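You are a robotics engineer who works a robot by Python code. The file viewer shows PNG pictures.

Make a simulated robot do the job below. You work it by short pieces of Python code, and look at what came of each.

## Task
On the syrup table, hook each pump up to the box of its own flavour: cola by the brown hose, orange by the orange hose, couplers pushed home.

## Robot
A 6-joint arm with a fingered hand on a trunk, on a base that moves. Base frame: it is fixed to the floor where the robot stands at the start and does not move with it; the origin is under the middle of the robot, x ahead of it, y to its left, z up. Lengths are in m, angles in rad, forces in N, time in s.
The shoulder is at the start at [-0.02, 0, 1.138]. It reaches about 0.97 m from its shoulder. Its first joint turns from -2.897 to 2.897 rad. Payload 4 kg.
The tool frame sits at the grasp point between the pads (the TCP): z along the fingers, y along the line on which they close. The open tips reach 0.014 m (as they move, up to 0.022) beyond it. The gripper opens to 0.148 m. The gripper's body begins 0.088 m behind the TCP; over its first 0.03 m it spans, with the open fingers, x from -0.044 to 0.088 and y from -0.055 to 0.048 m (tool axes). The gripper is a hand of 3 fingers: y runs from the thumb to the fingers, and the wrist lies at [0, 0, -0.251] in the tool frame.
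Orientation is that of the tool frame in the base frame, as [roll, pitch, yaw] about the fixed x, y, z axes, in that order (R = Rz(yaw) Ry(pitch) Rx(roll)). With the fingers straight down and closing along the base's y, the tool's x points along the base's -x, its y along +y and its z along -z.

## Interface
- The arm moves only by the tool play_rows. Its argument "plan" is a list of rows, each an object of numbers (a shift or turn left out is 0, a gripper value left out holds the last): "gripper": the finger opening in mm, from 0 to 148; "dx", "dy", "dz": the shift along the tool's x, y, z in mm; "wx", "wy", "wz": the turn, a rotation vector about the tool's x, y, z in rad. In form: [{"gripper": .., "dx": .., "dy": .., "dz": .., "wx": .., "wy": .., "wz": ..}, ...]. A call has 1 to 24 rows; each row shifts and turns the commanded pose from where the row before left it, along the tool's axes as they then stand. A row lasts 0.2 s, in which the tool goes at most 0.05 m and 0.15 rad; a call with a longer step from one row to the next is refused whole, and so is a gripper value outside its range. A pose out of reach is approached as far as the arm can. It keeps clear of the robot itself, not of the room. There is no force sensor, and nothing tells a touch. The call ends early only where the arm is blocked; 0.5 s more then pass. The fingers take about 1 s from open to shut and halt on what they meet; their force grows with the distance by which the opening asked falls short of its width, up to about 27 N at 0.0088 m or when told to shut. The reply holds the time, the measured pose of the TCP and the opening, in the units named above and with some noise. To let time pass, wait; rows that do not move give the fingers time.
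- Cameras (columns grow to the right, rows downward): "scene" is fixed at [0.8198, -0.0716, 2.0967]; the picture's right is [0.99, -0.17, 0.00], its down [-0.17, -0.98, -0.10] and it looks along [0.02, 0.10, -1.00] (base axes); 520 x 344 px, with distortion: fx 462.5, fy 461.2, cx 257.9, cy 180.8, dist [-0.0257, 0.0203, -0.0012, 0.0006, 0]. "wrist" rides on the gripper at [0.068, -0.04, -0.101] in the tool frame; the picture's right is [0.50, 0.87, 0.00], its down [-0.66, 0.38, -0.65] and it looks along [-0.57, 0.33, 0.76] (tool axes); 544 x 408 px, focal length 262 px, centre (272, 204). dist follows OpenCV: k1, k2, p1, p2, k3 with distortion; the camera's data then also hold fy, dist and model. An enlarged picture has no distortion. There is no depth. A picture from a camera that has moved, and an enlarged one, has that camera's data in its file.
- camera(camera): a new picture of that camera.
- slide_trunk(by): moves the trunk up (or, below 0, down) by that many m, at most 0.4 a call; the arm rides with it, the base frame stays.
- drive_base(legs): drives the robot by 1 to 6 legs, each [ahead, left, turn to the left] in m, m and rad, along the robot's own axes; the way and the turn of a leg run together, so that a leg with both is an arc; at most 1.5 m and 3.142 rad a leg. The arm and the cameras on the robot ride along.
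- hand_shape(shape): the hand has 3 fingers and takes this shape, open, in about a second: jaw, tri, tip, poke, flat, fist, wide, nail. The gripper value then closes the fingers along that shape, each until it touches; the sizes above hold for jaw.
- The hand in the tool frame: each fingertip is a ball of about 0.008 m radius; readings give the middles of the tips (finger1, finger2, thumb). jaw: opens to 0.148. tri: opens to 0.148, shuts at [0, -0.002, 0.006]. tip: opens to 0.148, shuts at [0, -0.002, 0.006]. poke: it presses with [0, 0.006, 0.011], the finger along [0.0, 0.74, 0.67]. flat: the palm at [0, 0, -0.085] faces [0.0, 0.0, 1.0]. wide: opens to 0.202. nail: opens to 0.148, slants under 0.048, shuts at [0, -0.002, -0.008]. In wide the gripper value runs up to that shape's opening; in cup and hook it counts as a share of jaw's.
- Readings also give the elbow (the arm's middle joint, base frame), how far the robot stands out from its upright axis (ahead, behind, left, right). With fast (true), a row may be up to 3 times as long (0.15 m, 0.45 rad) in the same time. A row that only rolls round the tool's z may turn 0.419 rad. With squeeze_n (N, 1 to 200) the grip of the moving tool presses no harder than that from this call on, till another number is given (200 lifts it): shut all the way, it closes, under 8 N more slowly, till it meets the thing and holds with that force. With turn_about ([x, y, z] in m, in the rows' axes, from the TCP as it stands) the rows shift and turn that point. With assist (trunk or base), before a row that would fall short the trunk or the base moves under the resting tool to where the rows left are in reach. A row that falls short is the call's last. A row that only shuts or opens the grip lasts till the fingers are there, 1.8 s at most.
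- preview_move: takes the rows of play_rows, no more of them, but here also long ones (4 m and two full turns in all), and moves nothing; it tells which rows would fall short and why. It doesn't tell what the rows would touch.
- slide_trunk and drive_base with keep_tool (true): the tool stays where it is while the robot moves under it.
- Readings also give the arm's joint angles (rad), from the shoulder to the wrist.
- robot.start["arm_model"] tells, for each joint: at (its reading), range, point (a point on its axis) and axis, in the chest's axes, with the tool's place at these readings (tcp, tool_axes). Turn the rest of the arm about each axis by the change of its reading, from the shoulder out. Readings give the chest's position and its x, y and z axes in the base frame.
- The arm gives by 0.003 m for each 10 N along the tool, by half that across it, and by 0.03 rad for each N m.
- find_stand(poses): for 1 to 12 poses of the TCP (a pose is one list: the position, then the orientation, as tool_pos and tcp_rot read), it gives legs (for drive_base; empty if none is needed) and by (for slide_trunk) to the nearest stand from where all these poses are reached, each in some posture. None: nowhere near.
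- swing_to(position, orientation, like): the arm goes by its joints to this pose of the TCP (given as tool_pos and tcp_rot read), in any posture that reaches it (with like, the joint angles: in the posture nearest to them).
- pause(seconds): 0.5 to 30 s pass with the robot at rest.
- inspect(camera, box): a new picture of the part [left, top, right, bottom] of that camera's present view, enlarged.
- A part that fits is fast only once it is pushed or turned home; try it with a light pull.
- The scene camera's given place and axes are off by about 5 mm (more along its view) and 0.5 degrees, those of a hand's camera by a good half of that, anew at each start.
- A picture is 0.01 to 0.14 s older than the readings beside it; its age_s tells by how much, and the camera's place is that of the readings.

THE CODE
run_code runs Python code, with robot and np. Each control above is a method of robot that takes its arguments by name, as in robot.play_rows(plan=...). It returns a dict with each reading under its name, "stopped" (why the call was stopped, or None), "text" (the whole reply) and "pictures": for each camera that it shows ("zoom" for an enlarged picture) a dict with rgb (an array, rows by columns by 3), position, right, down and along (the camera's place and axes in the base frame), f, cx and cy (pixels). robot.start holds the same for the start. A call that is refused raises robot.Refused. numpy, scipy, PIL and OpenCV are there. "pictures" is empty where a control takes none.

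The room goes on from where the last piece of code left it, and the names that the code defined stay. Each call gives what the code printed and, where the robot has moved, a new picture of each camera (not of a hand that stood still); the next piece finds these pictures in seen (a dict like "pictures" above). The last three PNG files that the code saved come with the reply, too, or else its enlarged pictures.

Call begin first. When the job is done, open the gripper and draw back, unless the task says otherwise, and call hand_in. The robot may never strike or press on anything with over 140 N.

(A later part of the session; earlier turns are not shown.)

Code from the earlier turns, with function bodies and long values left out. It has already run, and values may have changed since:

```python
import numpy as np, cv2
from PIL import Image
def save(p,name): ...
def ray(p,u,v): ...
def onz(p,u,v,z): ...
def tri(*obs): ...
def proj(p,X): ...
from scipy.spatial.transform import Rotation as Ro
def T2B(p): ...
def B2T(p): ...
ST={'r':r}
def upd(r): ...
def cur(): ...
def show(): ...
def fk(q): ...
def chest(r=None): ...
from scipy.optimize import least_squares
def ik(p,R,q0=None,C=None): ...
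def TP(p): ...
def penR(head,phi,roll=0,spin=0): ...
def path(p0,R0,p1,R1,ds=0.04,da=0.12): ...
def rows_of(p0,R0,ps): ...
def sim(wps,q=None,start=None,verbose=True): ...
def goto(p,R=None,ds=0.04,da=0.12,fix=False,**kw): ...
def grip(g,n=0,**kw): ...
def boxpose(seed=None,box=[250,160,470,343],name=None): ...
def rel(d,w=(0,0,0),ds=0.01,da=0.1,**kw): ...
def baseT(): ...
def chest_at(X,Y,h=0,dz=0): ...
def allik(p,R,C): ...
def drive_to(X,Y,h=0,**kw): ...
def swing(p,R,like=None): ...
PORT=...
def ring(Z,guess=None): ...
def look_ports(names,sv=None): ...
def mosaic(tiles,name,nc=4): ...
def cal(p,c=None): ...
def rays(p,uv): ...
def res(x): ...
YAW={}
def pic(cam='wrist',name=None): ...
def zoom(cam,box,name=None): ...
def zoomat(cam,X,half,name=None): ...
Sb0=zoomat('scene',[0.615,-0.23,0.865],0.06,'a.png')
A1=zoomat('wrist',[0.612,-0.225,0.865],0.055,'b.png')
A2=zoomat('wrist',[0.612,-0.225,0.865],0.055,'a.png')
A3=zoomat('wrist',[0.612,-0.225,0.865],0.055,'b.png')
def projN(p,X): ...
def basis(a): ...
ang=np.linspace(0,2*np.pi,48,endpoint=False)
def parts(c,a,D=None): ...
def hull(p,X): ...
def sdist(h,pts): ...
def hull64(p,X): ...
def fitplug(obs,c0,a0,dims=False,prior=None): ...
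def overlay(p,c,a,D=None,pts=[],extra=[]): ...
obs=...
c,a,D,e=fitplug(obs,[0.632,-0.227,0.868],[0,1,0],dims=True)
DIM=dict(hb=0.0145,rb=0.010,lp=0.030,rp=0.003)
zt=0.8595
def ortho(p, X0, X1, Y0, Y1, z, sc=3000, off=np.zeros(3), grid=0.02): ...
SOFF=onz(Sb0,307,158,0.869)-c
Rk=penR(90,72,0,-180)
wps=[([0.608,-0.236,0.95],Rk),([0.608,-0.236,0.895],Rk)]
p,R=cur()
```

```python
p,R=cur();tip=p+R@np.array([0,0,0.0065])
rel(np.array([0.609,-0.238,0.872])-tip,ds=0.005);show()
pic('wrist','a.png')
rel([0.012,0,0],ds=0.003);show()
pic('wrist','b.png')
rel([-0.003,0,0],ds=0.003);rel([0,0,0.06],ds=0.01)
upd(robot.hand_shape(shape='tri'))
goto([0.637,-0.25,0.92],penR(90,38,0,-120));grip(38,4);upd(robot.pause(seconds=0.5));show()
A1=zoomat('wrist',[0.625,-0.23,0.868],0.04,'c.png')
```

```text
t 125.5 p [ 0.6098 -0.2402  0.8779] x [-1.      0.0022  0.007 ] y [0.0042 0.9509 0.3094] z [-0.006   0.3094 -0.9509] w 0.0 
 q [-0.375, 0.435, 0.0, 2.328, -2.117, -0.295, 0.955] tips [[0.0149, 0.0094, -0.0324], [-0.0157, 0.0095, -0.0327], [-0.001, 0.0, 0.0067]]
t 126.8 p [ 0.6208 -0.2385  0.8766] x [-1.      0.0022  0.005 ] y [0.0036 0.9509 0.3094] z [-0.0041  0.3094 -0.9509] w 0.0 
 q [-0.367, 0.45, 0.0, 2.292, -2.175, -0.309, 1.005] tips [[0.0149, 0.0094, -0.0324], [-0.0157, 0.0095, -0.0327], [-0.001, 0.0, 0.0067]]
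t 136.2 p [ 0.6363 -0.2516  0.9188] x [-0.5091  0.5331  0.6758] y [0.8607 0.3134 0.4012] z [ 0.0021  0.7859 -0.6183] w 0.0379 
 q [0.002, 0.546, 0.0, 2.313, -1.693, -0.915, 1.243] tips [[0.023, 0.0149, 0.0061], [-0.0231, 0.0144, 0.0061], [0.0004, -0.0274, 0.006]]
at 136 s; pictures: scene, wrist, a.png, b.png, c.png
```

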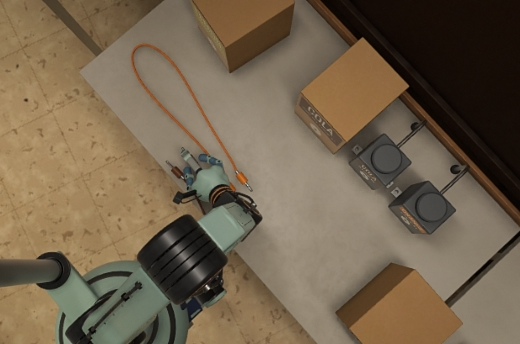

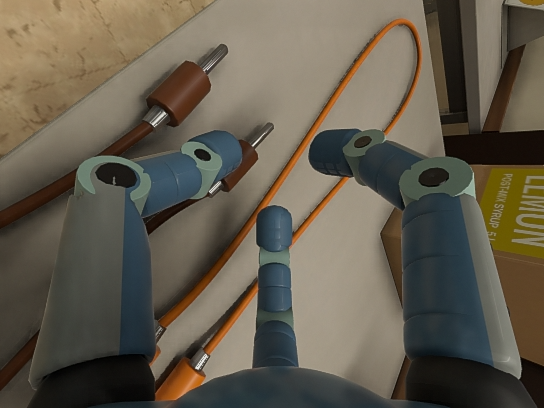

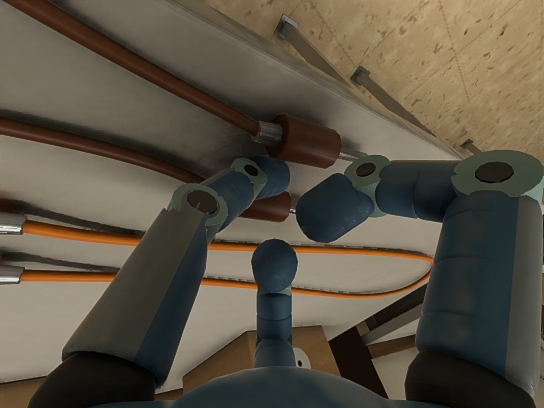

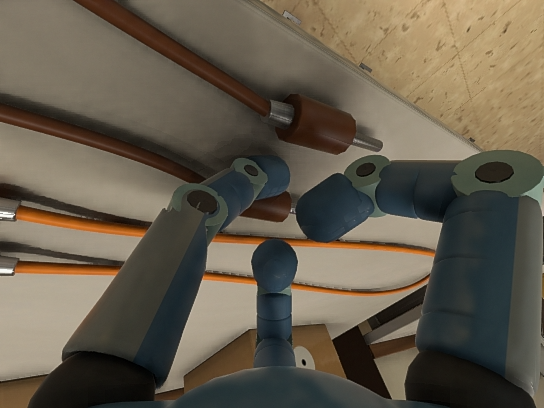

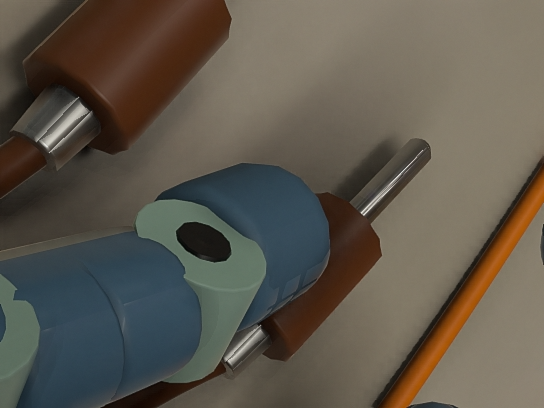

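```python
flat=lambda c,a: np.array([(c[2]-0.8692)/0.0001,a[2]/0.002])
obs=[(A1,[(330,193),(375,232),(382,252),(335,308),(287,360),(272,358)],[(352,199),(380,170),(408,141),(422,139),(431,154),(400,188),(370,219)])]
c,a,D,e=fitplug(obs,[0.638,-0.235,0.869],[0,1,0],prior=flat);print(c,a,e)
Image.fromarray(overlay(A1,c,a)).save('a.png')
def pick_pose(c,a,phi=38,back=0.005,hgt=0.0105,r=0.0205,spin=-120):
    """TCP pose that puts the two lower tips (at radius r) beside the body, 'back' behind its middle and hgt over the table"""
    head=np.degrees(np.arctan2(a[1],a[0]));R=penR(head,phi,0,spin);R0=penR(head,phi,0,0)
    ah=np.array([a[0],a[1],0]);ah/=np.linalg.norm(ah)
    mid=c-ah*back;mid[2]=zt+hgt
    return mid-R0@np.array([0,r/2,0.006]),R
pp,Rg=pick_pose(c,a);print(pp)
goto(pp+[0,0,0.025],Rg,fix=True);upd(robot.pause(seconds=0.5));show()
def tipsT():
    p,R=cur();return np.array([p+R@t for t in np.array(ST['r']['fingertips'])])
print(tipsT())
A2=zoomat('wrist',c,0.04);Image.fromarray(overlay(A2,c,a)).save('b.png')
```

```text
[ 0.6385 -0.2352  0.8692] [0.0517 0.9987 0.0001] 0.3354665818066019
[ 0.6384 -0.2386  0.8818]
t 137.9 p [ 0.6401 -0.2392  0.9083] x [-0.4764  0.5571  0.6802] y [0.8783 0.2653 0.3978] z [ 0.0412  0.7869 -0.6157] w 0.0379 
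 q [-0.03, 0.579, 0.0, 2.325, -1.581, -0.901, 1.192] tips [[0.023, 0.0149, 0.0061], [-0.0248, 0.0132, 0.0052], [0.0004, -0.0274, 0.006]]
[[ 0.6425 -0.2177  0.9261]
 [ 0.6638 -0.2454  0.8935]
 [ 0.6161 -0.2415  0.894 ]]
at 138 s; pictures: scene, wrist, a.png, b.png
```

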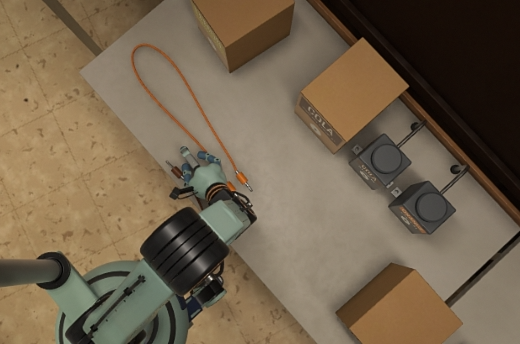

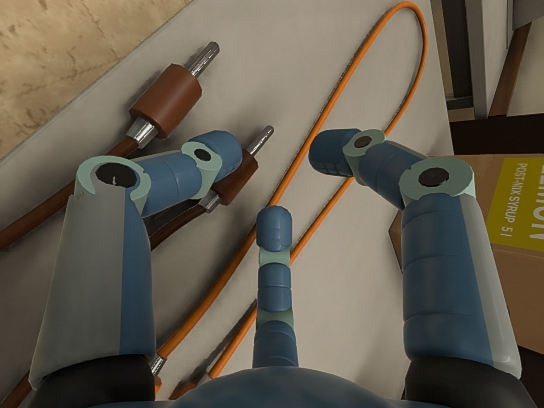

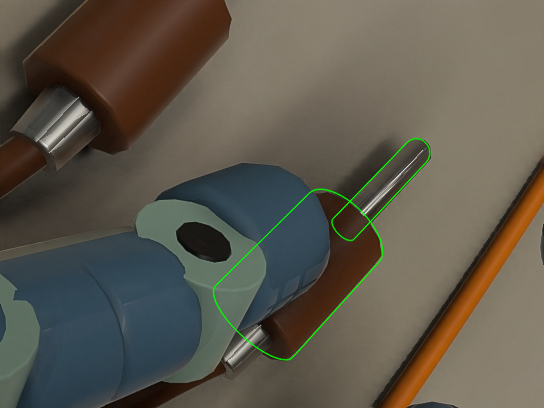

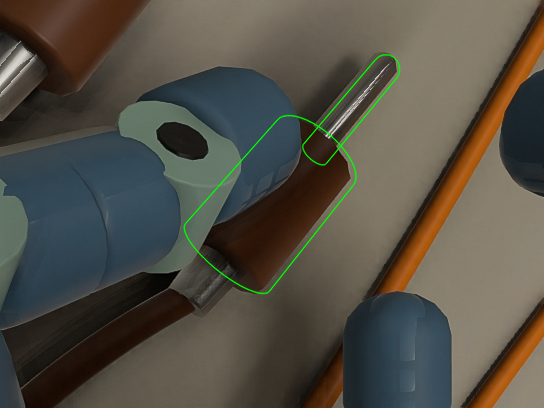

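```python
grip(34,3)
d=pp-cur()[0]
rel(d+[0,0,0.004],ds=0.004);upd(robot.pause(seconds=0.5));show();print(tipsT())
d=pp-cur()[0]
rel(d,ds=0.002);upd(robot.pause(seconds=0.5));show();print(tipsT())
A2=zoomat('wrist',c,0.04);Image.fromarray(overlay(A2,c,a)).save('b.png')
```

```text
t 141.0 p [ 0.6375 -0.238   0.8828] x [-0.476   0.5566  0.6809] y [0.8785 0.2643 0.398 ] z [ 0.0416  0.7876 -0.6148] w 0.0342 
 q [-0.031, 0.651, 0.0, 2.311, -1.532, -0.901, 1.119] tips [[0.0221, 0.0118, 0.007], [-0.0214, 0.0127, 0.0053], [0.0004, -0.0253, 0.0058]]
[[ 0.6376 -0.217   0.8982]
 [ 0.6591 -0.2423  0.87  ]
 [ 0.6153 -0.2399  0.8694]]
t 142.1 p [ 0.6382 -0.2397  0.8823] x [-0.4765  0.5562  0.6809] y [0.8783 0.2667 0.3968] z [ 0.0391  0.7871 -0.6156] w 0.0342 
 q [-0.03, 0.654, 0.0, 2.307, -1.536, -0.902, 1.121] tips [[0.0221, 0.0118, 0.007], [-0.0214, 0.0127, 0.0053], [0.0004, -0.0253, 0.0058]]
[[ 0.6383 -0.2187  0.8977]
 [ 0.6598 -0.244   0.8695]
 [ 0.616  -0.2416  0.869 ]]
at 142 s; pictures: scene, wrist, b.png
```

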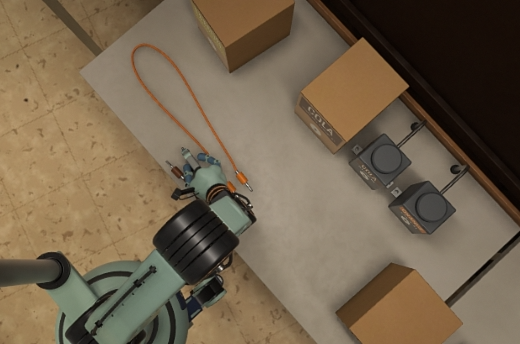

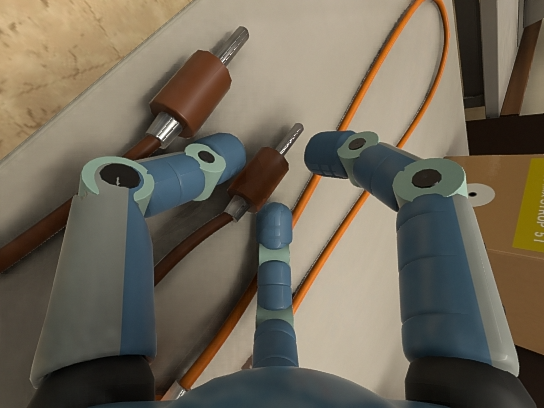

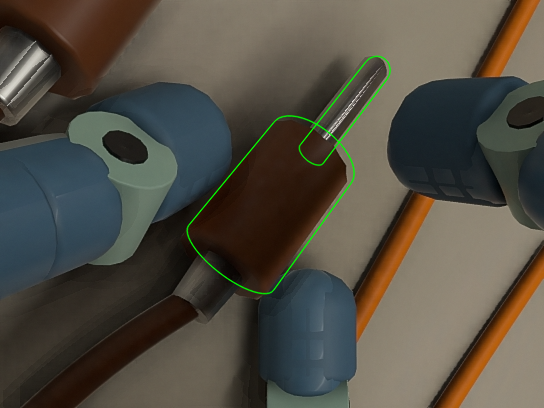

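```python
rel([0,0.001,-0.001],ds=0.002)
tiles=[]
for g in [28,23,18,13]:
    grip(g,3);print(g,ST['r']['gripper_width'],ST['r']['fingertips'],cur()[0],[round(float(np.hypot(t[0],t[1])),4) for t in ST['r']['fingertips']])
    Z=zoomat('wrist',c,0.04);tiles.append(overlay(Z,c,a))
mosaic(tiles,'a.png',2);print(tipsT())
```

```text
28 0.0245 [[0.0149, 0.0089, 0.0042], [-0.0148, 0.0091, 0.0052], [-0.0002, -0.0203, 0.006]] [ 0.6388 -0.238   0.881 ] [0.0174, 0.0174, 0.0203]
23 0.0235 [[0.0149, 0.0089, 0.0042], [-0.0154, 0.0099, 0.006], [-0.0004, -0.0193, 0.0046]] [ 0.6388 -0.2379  0.8809] [0.0174, 0.0183, 0.0193]
18 0.0187 [[0.0105, 0.0056, 0.0039], [-0.0139, 0.0084, 0.0048], [0.0001, -0.0182, 0.0061]] [ 0.6388 -0.238   0.8809] [0.0119, 0.0162, 0.0182]
13 0.0196 [[0.0046, 0.0032, -0.0002], [-0.0109, 0.0092, 0.0042], [0.0002, -0.0164, 0.005]] [ 0.6386 -0.2378  0.8843] [0.0056, 0.0143, 0.0164]
[[ 0.6392 -0.2346  0.8888]
 [ 0.6521 -0.2381  0.878 ]
 [ 0.6244 -0.2381  0.8748]]
at 148 s; pictures: scene, wrist, a.png
```

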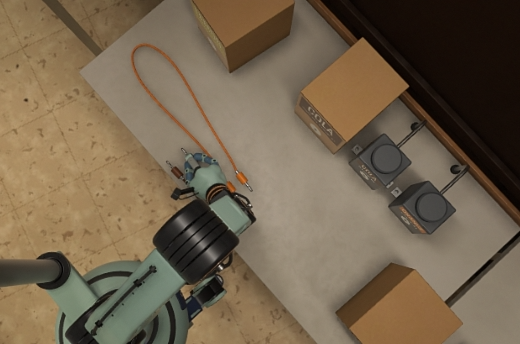

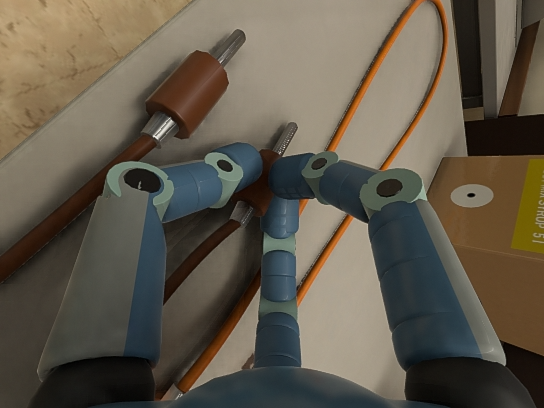

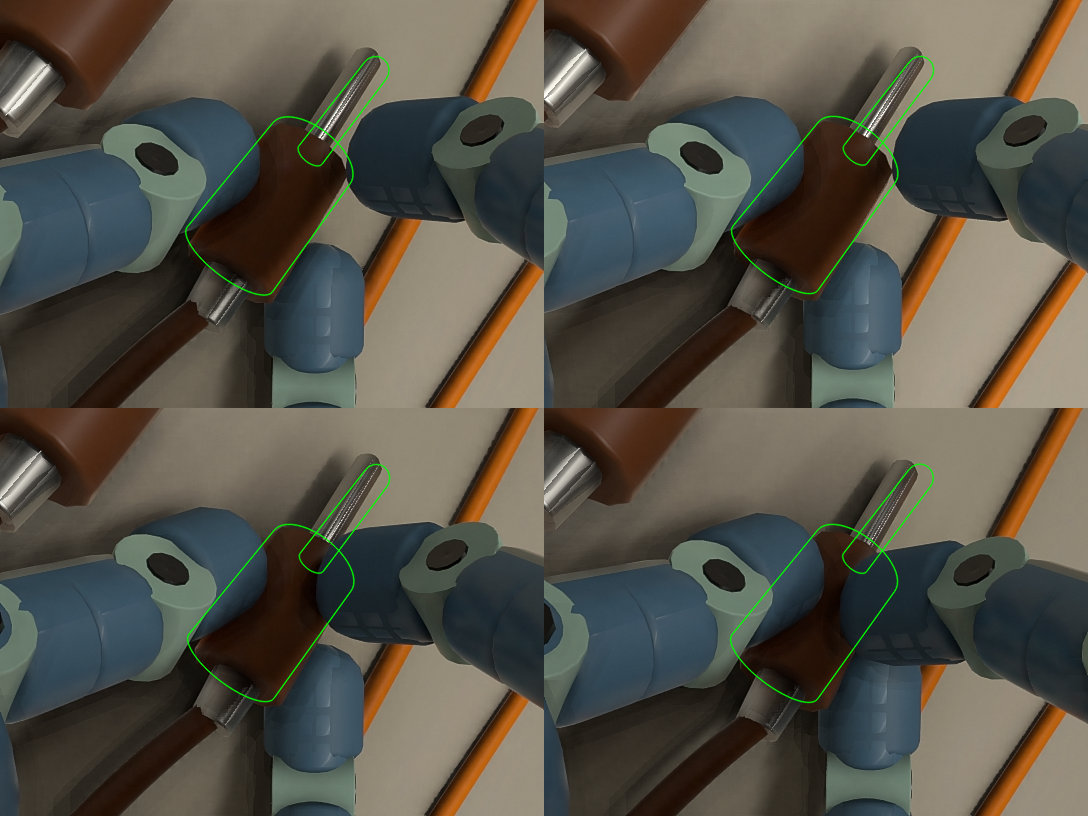

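```python
def rad(): return [round(float(np.hypot(t[0],t[1])),4) for t in ST['r']['fingertips']]
def gs(): print('w',ST['r']['gripper_width'],'r',rad(),ST['r']['fingertips'],cur()[0])
grip(34,4);gs();print(tipsT())
tiles=[overlay(zoomat('wrist',c,0.04),c,a)]
grip(21,4);gs();print(tipsT())
tiles.append(overlay(zoomat('wrist',c,0.04),c,a))
rel([0,0,0.015],ds=0.003);gs()
tiles.append(overlay(zoomat('wrist',c+[0,0,0.015],0.04),c+[0,0,0.015],a))
mosaic(tiles,'a.png',2)
```

```text
w 0.0337 r [0.0245, 0.0254, 0.0241] [[0.0212, 0.0122, 0.0058], [-0.0215, 0.0135, 0.0057], [-0.0005, -0.0241, 0.0045]] [ 0.639  -0.238   0.8838]
[[ 0.6399 -0.2183  0.8995]
 [ 0.6614 -0.2419  0.871 ]
 [ 0.6183 -0.2411  0.8711]]
w 0.0217 r [0.0131, 0.0186, 0.0167] [[0.0114, 0.0065, 0.0027], [-0.0164, 0.0088, 0.005], [-0.0002, -0.0167, 0.0054]] [ 0.6399 -0.2392  0.8819]
[[ 0.6403 -0.229   0.8906]
 [ 0.6557 -0.2421  0.8712]
 [ 0.6256 -0.2395  0.8718]]
w 0.02 r [0.0172, 0.0196, 0.0184] [[0.0149, 0.0086, 0.0045], [-0.0168, 0.01, 0.0053], [0.0001, -0.0184, 0.006]] [ 0.6389 -0.2382  0.8967]
at 154 s; pictures: scene, wrist, a.png
```

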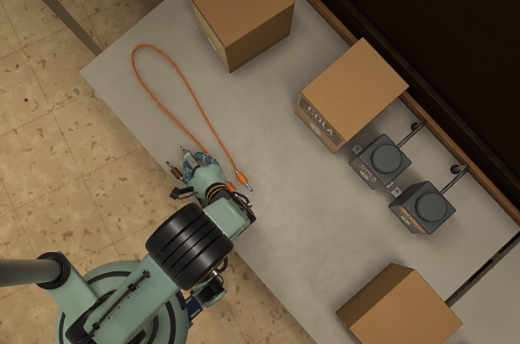

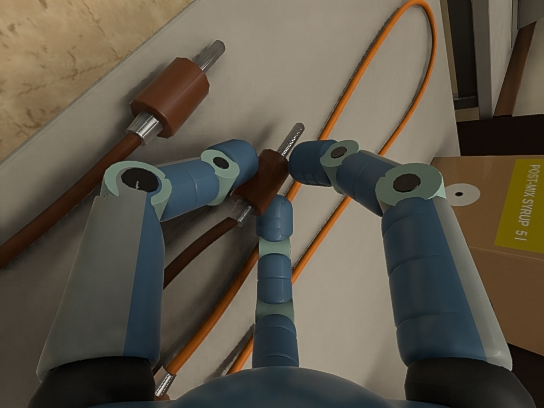

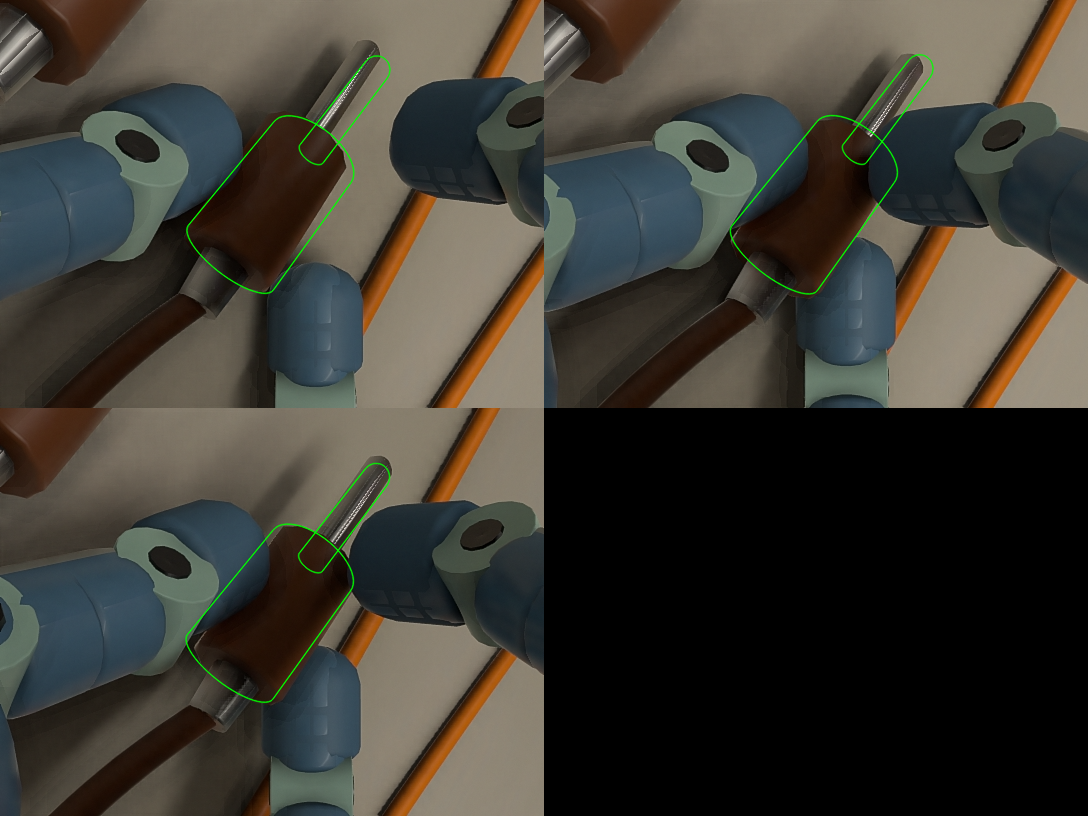

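```python
tiles=[]
cc=c+[0,0,0.015]
for g in [17,13]:
    grip(g,5);gs()
    tiles.append(overlay(zoomat('wrist',cc,0.04),cc,a))
    upd(robot.pause(seconds=2));gs()
    tiles.append(overlay(zoomat('wrist',cc,0.04),cc,a))
mosaic(tiles,'a.png',2)
_=zoomat('scene',cc,0.06,'b.png')
```

```text
w 0.0176 r [0.0102, 0.018, 0.0171] [[0.0092, 0.0045, 0.0028], [-0.0154, 0.0093, 0.0063], [-0.0005, -0.0171, 0.0058]] [ 0.6388 -0.2382  0.8966]
w 0.0189 r [0.0129, 0.0181, 0.0171] [[0.0114, 0.006, 0.0039], [-0.0152, 0.0099, 0.0058], [-0.0005, -0.0171, 0.0058]] [ 0.6388 -0.2382  0.8966]
w 0.0182 r [0.0072, 0.017, 0.0161] [[0.0062, 0.0036, 0.0004], [-0.0144, 0.009, 0.0057], [0.0, -0.0161, 0.0067]] [ 0.6388 -0.2382  0.8966]
w 0.0173 r [0.0077, 0.0169, 0.0161] [[0.0067, 0.0037, 0.0026], [-0.0144, 0.0089, 0.005], [0.0, -0.0161, 0.0067]] [ 0.6388 -0.2382  0.8966]
at 162 s; pictures: scene, wrist, a.png, b.png
```

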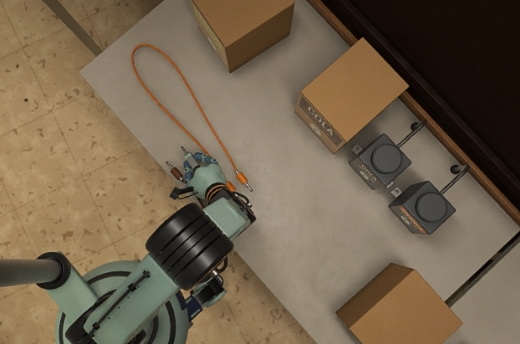

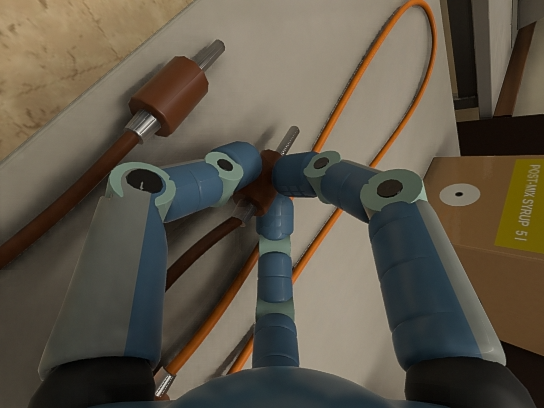

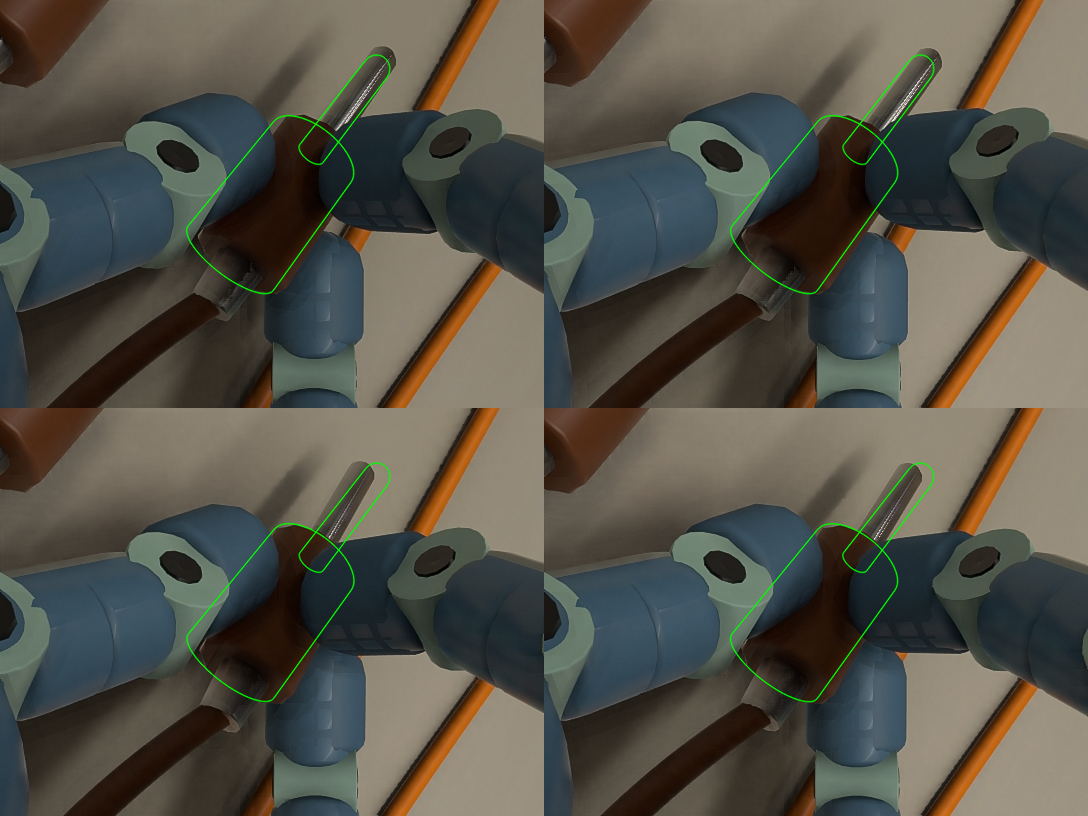

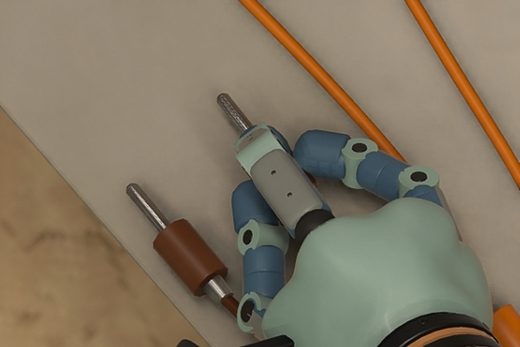

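```python
wps=[([0.66,-0.24,0.935],penR(80,38,0,-120)),([0.76,-0.29,0.945],penR(40,36,0,-120))]
sim(wps+[([0.83,-0.42,0.945],penR(10,33,0,-120)),([0.86,-0.565,0.93],penR(0,30,0,-120))])
for p,R in wps:
    goto(p,R,ds=0.012,da=0.07);gs()
```

```text
[ 0.66  -0.24   0.935] q [-0.04  0.49  0.    2.35 -1.5  -0.88  1.28] err 0.0000 jump 0.06 min|q5| 0.88
[ 0.76  -0.29   0.945] q [-0.08  0.46  0.    2.41 -0.68 -0.82  1.15] err 0.0000 jump 0.15 min|q5| 0.82
[ 0.83  -0.42   0.945] q [ 0.03  0.51  0.    2.35 -0.23 -0.84  1.09] err 0.0000 jump 0.10 min|q5| 0.83
[ 0.86  -0.565  0.93 ] q [ 0.31  0.63  0.    2.22 -0.37 -0.88  1.16] err 0.0000 jump 0.08 min|q5| 0.86
w 0.018 r [0.0077, 0.017, 0.0161] [[0.0067, 0.0037, 0.0026], [-0.015, 0.0081, 0.0051], [0.0, -0.0161, 0.0067]] [ 0.66   -0.2397  0.9328]
w 0.018 r [0.0077, 0.017, 0.0161] [[0.0067, 0.0037, 0.0026], [-0.015, 0.0081, 0.0051], [0.0, -0.0161, 0.0067]] [ 0.7604 -0.2893  0.948 ]
at 165 s; pictures: scene, wrist
```

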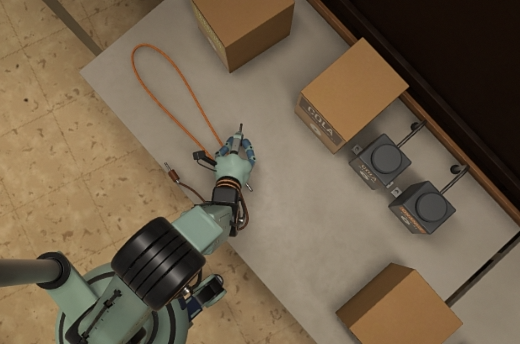

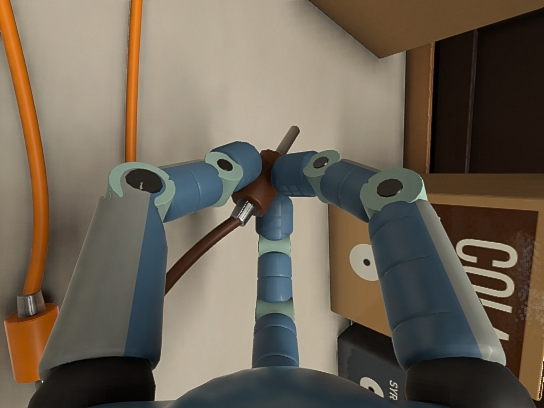

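```python
goto([0.83,-0.42,0.945],penR(10,33,0,-120),ds=0.012,da=0.07);gs()
pic('scene','a.png')
goto([0.865,-0.565,0.928],penR(0,30,0,-120),ds=0.012,da=0.07);upd(robot.pause(seconds=0.5));gs()
p,R=cur()
Zw=zoomat('wrist',p+[0.03,0,-0.012],0.035,'b.png');Zs=zoomat('scene',p+[0.04,0,-0.012],0.05,'c.png')
```

```text
w 0.0175 r [0.0077, 0.017, 0.0156] [[0.0067, 0.0037, 0.0026], [-0.015, 0.0081, 0.0051], [0.0, -0.0156, 0.0053]] [ 0.8291 -0.4205  0.9454]
w 0.0183 r [0.006, 0.017, 0.0158] [[0.0056, 0.0022, 0.0012], [-0.014, 0.0097, 0.005], [-0.0011, -0.0158, 0.0059]] [ 0.8632 -0.5627  0.9273]
at 173 s; pictures: scene, wrist, a.png, b.png, c.png
```

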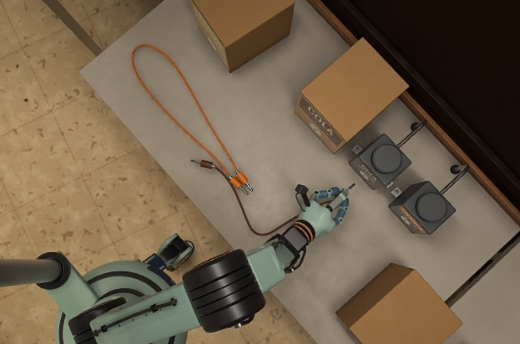

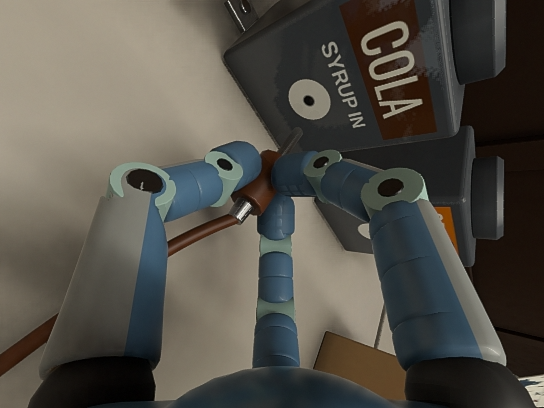

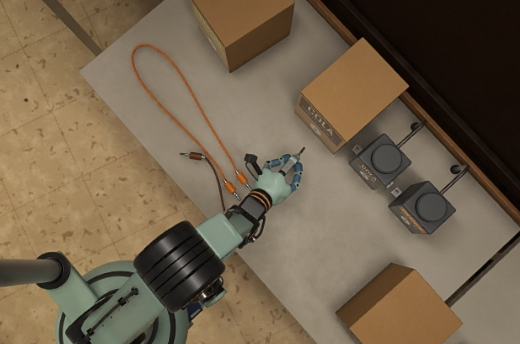

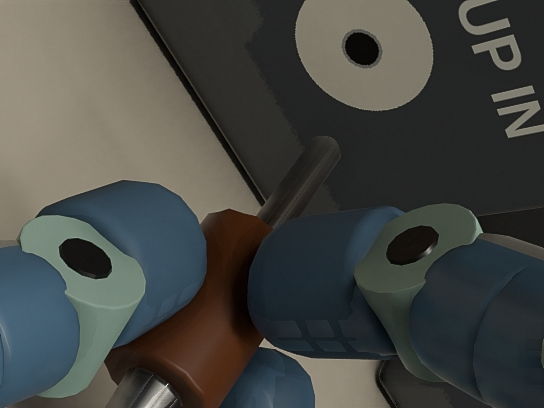

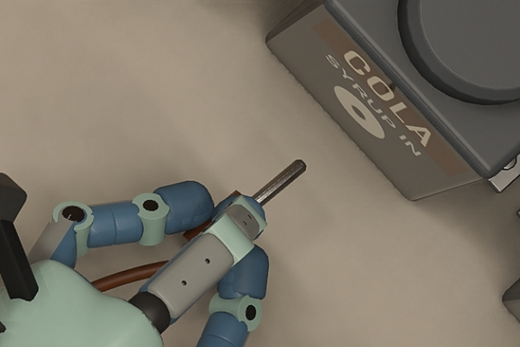

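```python
def crop(p,ctr,half=80,k=4,gamma=0.6,im=None):
    im=np.asarray(p['rgb']).astype(np.uint8) if im is None else im
    u0,v0=int(ctr[0]-half),int(ctr[1]-half)
    M=np.array([[k,0,-u0*k],[0,k,-v0*k]],float)
    o=cv2.warpAffine(im,M,(2*half*k,2*half*k),flags=cv2.INTER_CUBIC)
    o=(255*(o/255.)**gamma).astype(np.uint8);g=o.copy()
    for u in range((u0//20+1)*20,u0+2*half,20):
        cv2.line(g,((u-u0)*k,0),((u-u0)*k,o.shape[0]),(255,255,0),1);cv2.putText(o,str(u),((u-u0)*k+2,12),0,0.45,(255,255,0),1)
    for v in range((v0//20+1)*20,v0+2*half,20):
        cv2.line(g,(0,(v-v0)*k),(o.shape[1],(v-v0)*k),(255,255,0),1);cv2.putText(o,str(v),(2,(v-v0)*k-2),0,0.45,(255,255,0),1)
    return cv2.addWeighted(o,0.8,g,0.2,0)
mosaic([crop(Zw,(290,190)),crop(Zs,(305,160))],'a.png',2)
b=ring(Zw);print(b[1],b[2],proj(Zw,PORT['cpump']));b=ring(Zs);print(b and (b[1],b[2]),proj(Zs,PORT['cpump']))
```

```text
((364.9309387207031, 49.730567932128906), (110.21112823486328, 141.32308959960938), 109.5327377319336) ((361.5747985839844, 48.248966217041016), (38.57102966308594, 46.216068267822266), 129.75946044921875) [362.6492  48.2756]
(((358.920654296875, 111.76964569091797), (17.02495002746582, 70.3012466430664), 136.32554626464844), ((358.2754211425781, 112.22010803222656), (4.616051197052002, 19.198490142822266), 135.7723846435547)) [334.7488 112.2191]
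at 173 s; pictures: a.png
```

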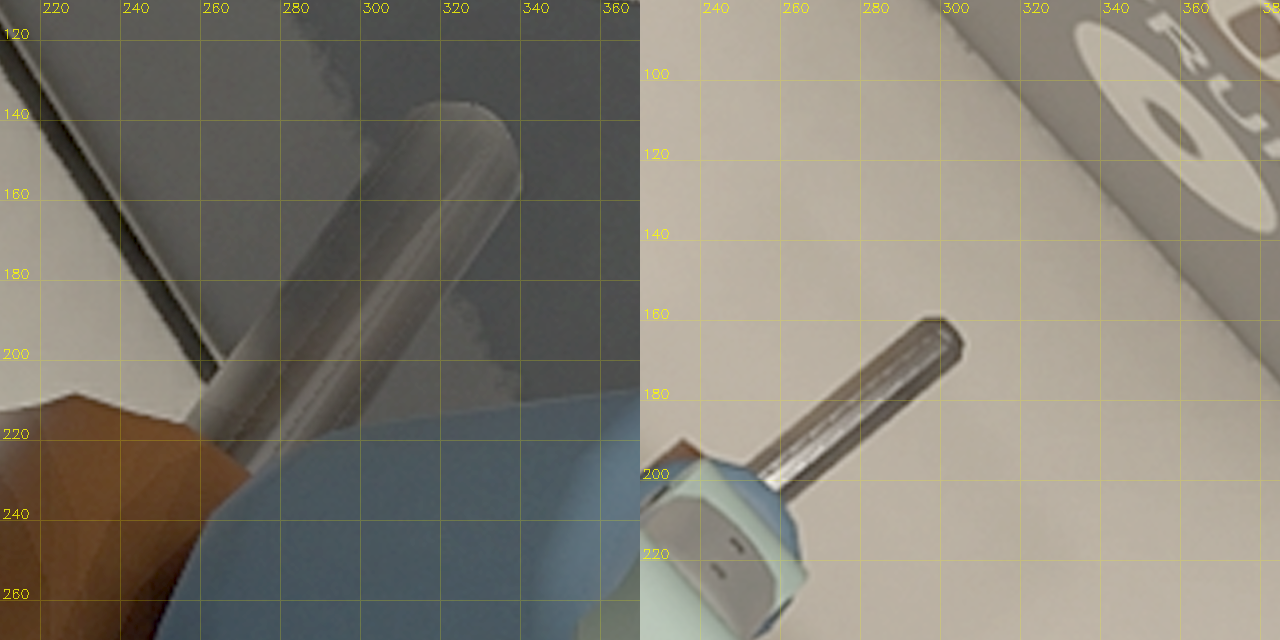

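```python
def anchor(Z,uv,X):
    o,d=ray(Z,*uv);t=(X-o)@d;Z=dict(Z);Z['position']=o+(X-(o+t*d));return Z
def L(pts,ctr,x0=0,half=80,k=4): return [(int(ctr[0]-half)+(x-x0)/k,int(ctr[1]-half)+y/k) for x,y in pts]
Zw2=anchor(Zw,(361.6,48.2),PORT['cpump']);Zs2=anchor(Zs,(358.6,112),PORT['cpump'])
SOFF2=Zs2['position']-Zs['position'];print(SOFF2,Zw2['position']-Zw['position'])
pw=L([(187,423),(270,303),(355,188),(412,110),(470,101),(512,132),(520,188),(440,305),(355,420)],(290,190))
ps=L([(750,466),(830,393),(915,320),(940,316),(962,335),(962,357),(880,425),(788,502)],(305,160),640)
obs=[(Zw2,[(228.8,208.5),(210,213),(107,358),(248,350),(218,405)],pw),(Zs2,[(235.5,189.5)],ps)]
p,R=cur()
c,a,D,e=fitplug(obs,p+[0.004,0,-0.01],[1,0,0]);print(c,a,e,'tip',c+a*0.0445)
print('in tool',R.T@(c-p),R.T@a,'pitch',np.degrees(np.arcsin(a[2])),'yaw',np.degrees(np.arctan2(a[1],a[0])))
mosaic([cv2.resize(overlay(o[0],c,a,None,o[1]+o[2]),(544,408)) for o in obs],'a.png',2)
print(tipsT())
```

```text
[-0.0073  0.0066 -0.0023] [ 0.0001 -0.0001  0.0002]
[ 0.8678 -0.5642  0.9142] [ 0.9959 -0.0154  0.0888] 0.42448218177083946 tip [ 0.9122 -0.5649  0.9181]
in tool [-0.0085 -0.0033  0.0106] [0.494  0.2961 0.8175] pitch 5.093222735227501 yaw -0.8859815609064442
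[[ 0.8672 -0.5619  0.9318]
 [ 0.8638 -0.5781  0.9185]
 [ 0.8639 -0.5496  0.9167]]
at 173 s; pictures: a.png
```

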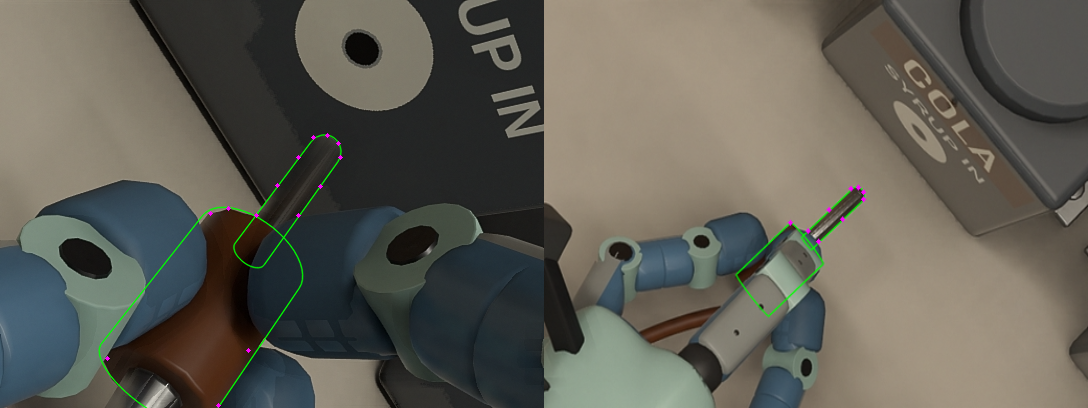

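```python
HOLD={}
def sethold(c,a):
    p,R=cur();HOLD['c']=R.T@(c-p);HOLD['a']=R.T@a
def held():
    p,R=cur();return p+R@HOLD['c'],R@HOLD['a']
LT=0.0445
def nrm(n): 
    y=YAW[n];return np.array([np.cos(y),np.sin(y),0])
def aim_delta(n,gap,off=(0,0,0)):
    p,R=cur();c,a=held();nn=nrm(n);ax=np.cross(a,nn);w=ax/max(np.linalg.norm(ax),1e-9)*np.arccos(np.clip(a@nn,-1,1))
    R1=Ro.from_rotvec(w).as_matrix()@R
    p1=PORT[n]+np.array(off)-nn*gap-R1@(HOLD['c']+HOLD['a']*LT)
    return p1-p,w
def report(n):
    c,a=held();t=c+a*LT-PORT[n];nn=nrm(n);lf=np.cross([0,0,1],nn)
    print('tip rel hole mm: in %.1f left %.1f up %.1f | pitch %.1f yaw %.1f'%(t@nn*1e3,t@lf*1e3,t[2]*1e3,np.degrees(np.arcsin(a[2])),np.degrees(np.arctan2(a@lf,a@nn))))
YAW['cpump']=YAW['opump']=0.013
sethold(c,a);report('cpump')
d,w=aim_delta('cpump',0.008);rel(d,w,ds=0.004,da=0.02);upd(robot.pause(seconds=0.7));report('cpump');gs()
def views(n,name='a.png'):
    c,a=held();t=c+a*LT
    Zw=zoomat('wrist',c+a*0.02,0.035);Zs=zoomat('scene',c+a*0.03,0.05)
    cw=tuple(int(v) for v in proj(Zw,t-a*0.008));Zs2=dict(Zs);Zs2['position']=Zs['position']+SOFF2;cs=tuple(int(v) for v in proj(Zs2,t-a*0.005))
    mosaic([crop(Zw,cw),crop(Zs,cs),cv2.resize(overlay(Zw,c,a,extra=[PORT[n]])[:,68:476],(640,640)),crop(Zs,cs,im=overlay(Zs2,c,a,extra=[PORT[n]]))],name,2)
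    return Zw,Zs2,cw,cs
Zw,Zs,cw,cs=views('cpump');print(cw,cs)
```

```text
tip rel hole mm: in -33.9 left 0.8 up 8.2 | pitch 5.1 yaw -1.6
tip rel hole mm: in -6.6 left -1.6 up -0.9 | pitch 0.2 yaw 0.2
w 0.0181 r [0.0084, 0.017, 0.0158] [[0.0076, 0.0036, 0.0014], [-0.014, 0.0097, 0.005], [-0.0011, -0.0158, 0.0059]] [ 0.8914 -0.5664  0.9223]
(316, 142) (299, 156)
at 176 s; pictures: scene, wrist, a.png
```

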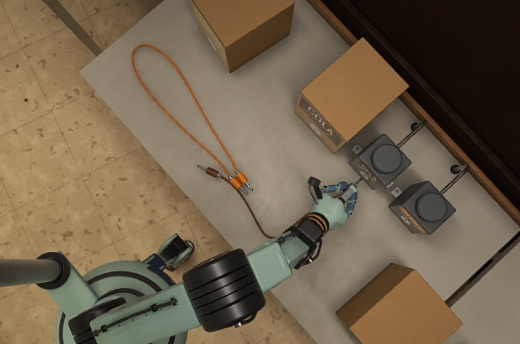

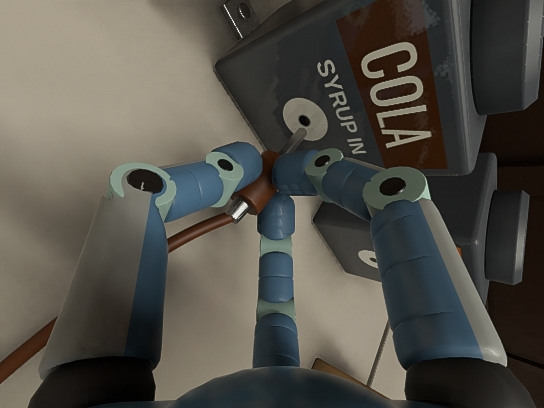

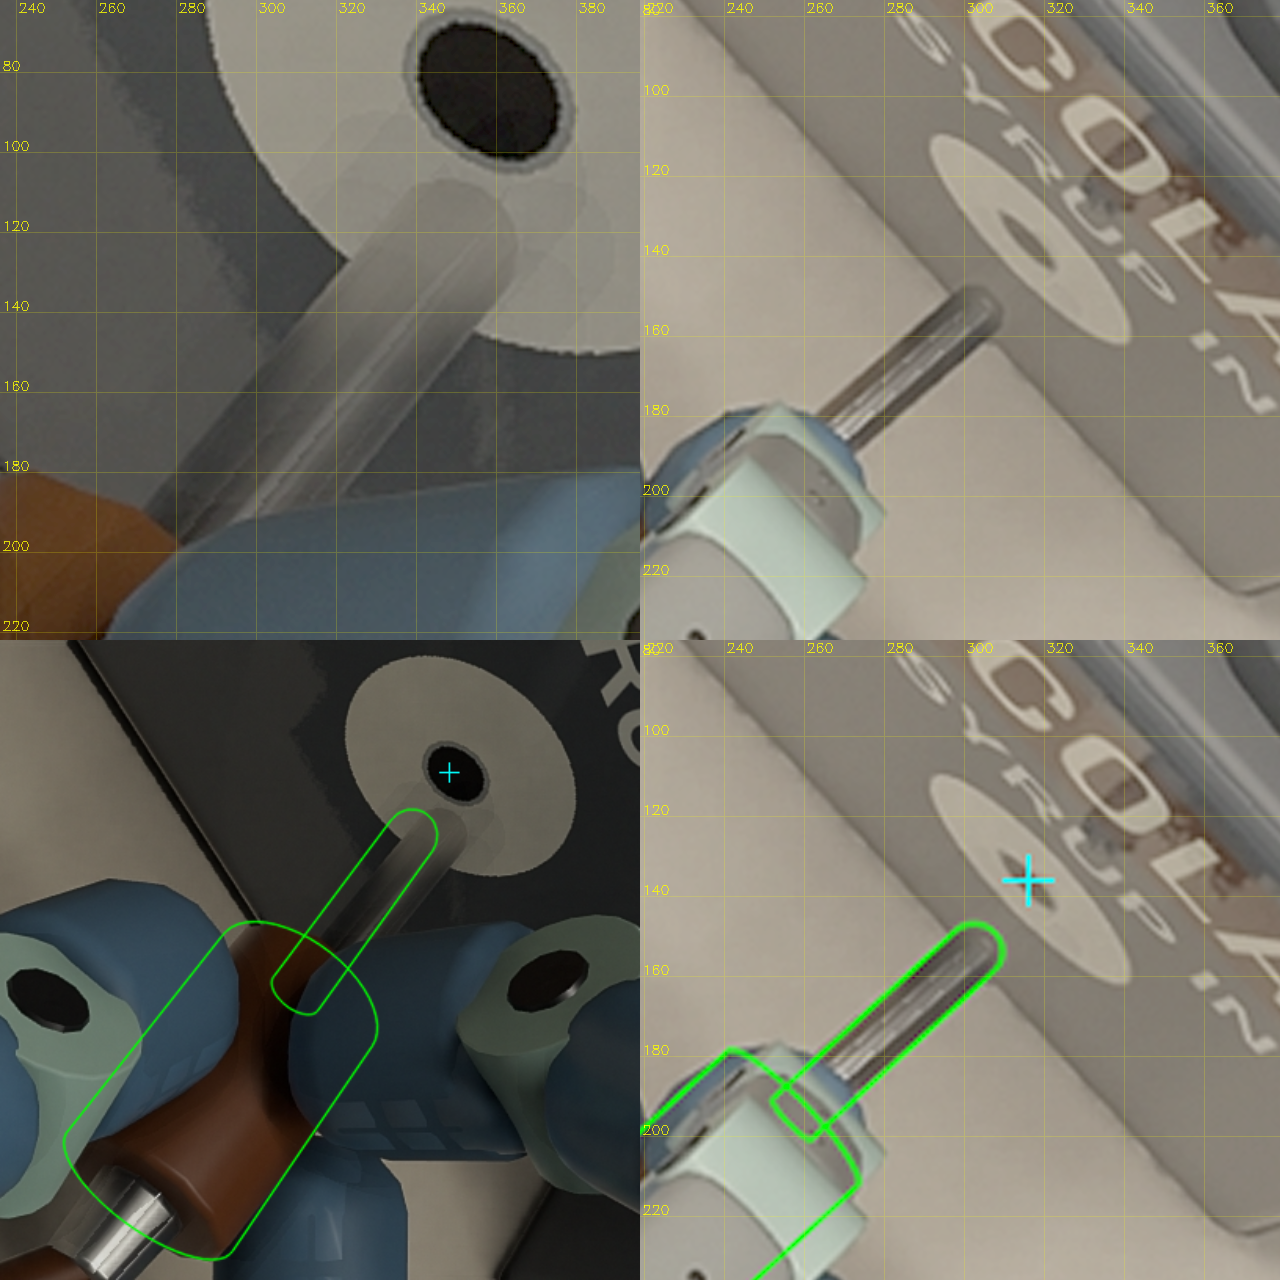

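```python
def refit(n,pw,ps,hw=None,hs=None,bw=[]):
    Zw2=anchor(Zw,L([hw],cw)[0],PORT[n]) if hw else Zw
    Zs2=anchor(Zs,L([hs],cs,640)[0],PORT[n]) if hs else Zs
    obs=[(Zw2,bw,L(pw,cw)),(Zs2,[],L(ps,cs,640))]
    c0,a0=held();c,a,D,e=fitplug(obs,c0,a0,prior=lambda c,a:(c-c0)/0.004*0.4)
    sethold(c,a);print('rms',e,'c',c,'moved',c-c0);report(n)
    mosaic([cv2.resize(overlay(o[0],c,a,None,o[1]+o[2]),(544,408)) for o in obs],'b.png',2)
refit('cpump',[(148,510),(250,380),(348,258),(412,192),(450,180),(495,190),(516,235),(505,285),(470,332),(335,505)],[(815,412),(890,345),(958,290),(982,286),(1000,305),(1000,328),(930,392),(858,452)],(489,90),(1028,240))
```

```text
rms 0.2974542984384831 c [ 0.8943 -0.5668  0.9103] moved [-0.0007  0.0009  0.0014]
tip rel hole mm: in -7.4 left -1.6 up 2.9 | pitch 3.3 yaw -1.0
at 176 s; pictures: b.png
```

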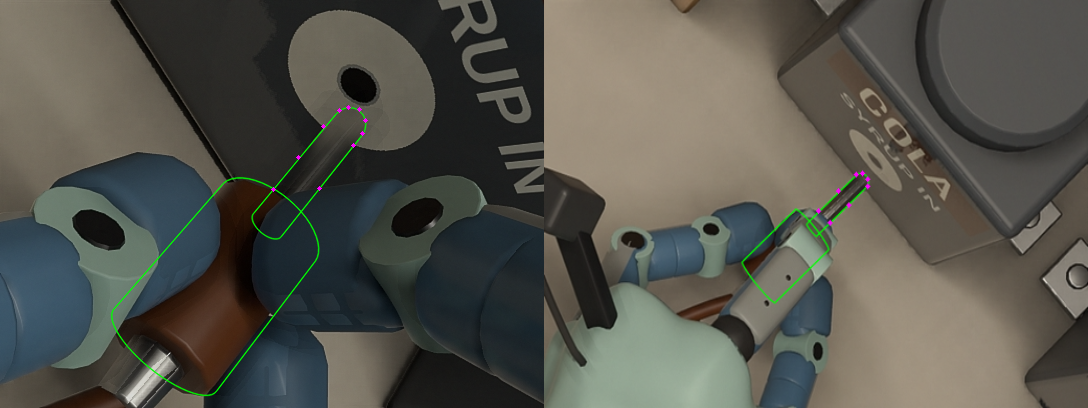

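```python
d,w=aim_delta('cpump',0.004);rel(d,w,ds=0.002,da=0.02);upd(robot.pause(seconds=1.0));report('cpump');gs()
Zw,Zs,cw,cs=views('cpump');print(cw,cs)
```

```text
tip rel hole mm: in -4.3 left 0.8 up 1.5 | pitch -0.1 yaw 0.1
w 0.0179 r [0.0084, 0.017, 0.0151] [[0.0076, 0.0036, 0.0014], [-0.014, 0.0097, 0.005], [-0.0004, -0.0151, 0.0051]] [ 0.8951 -0.5648  0.9237]
(321, 144) (300, 157)
at 180 s; pictures: scene, wrist, a.png
```

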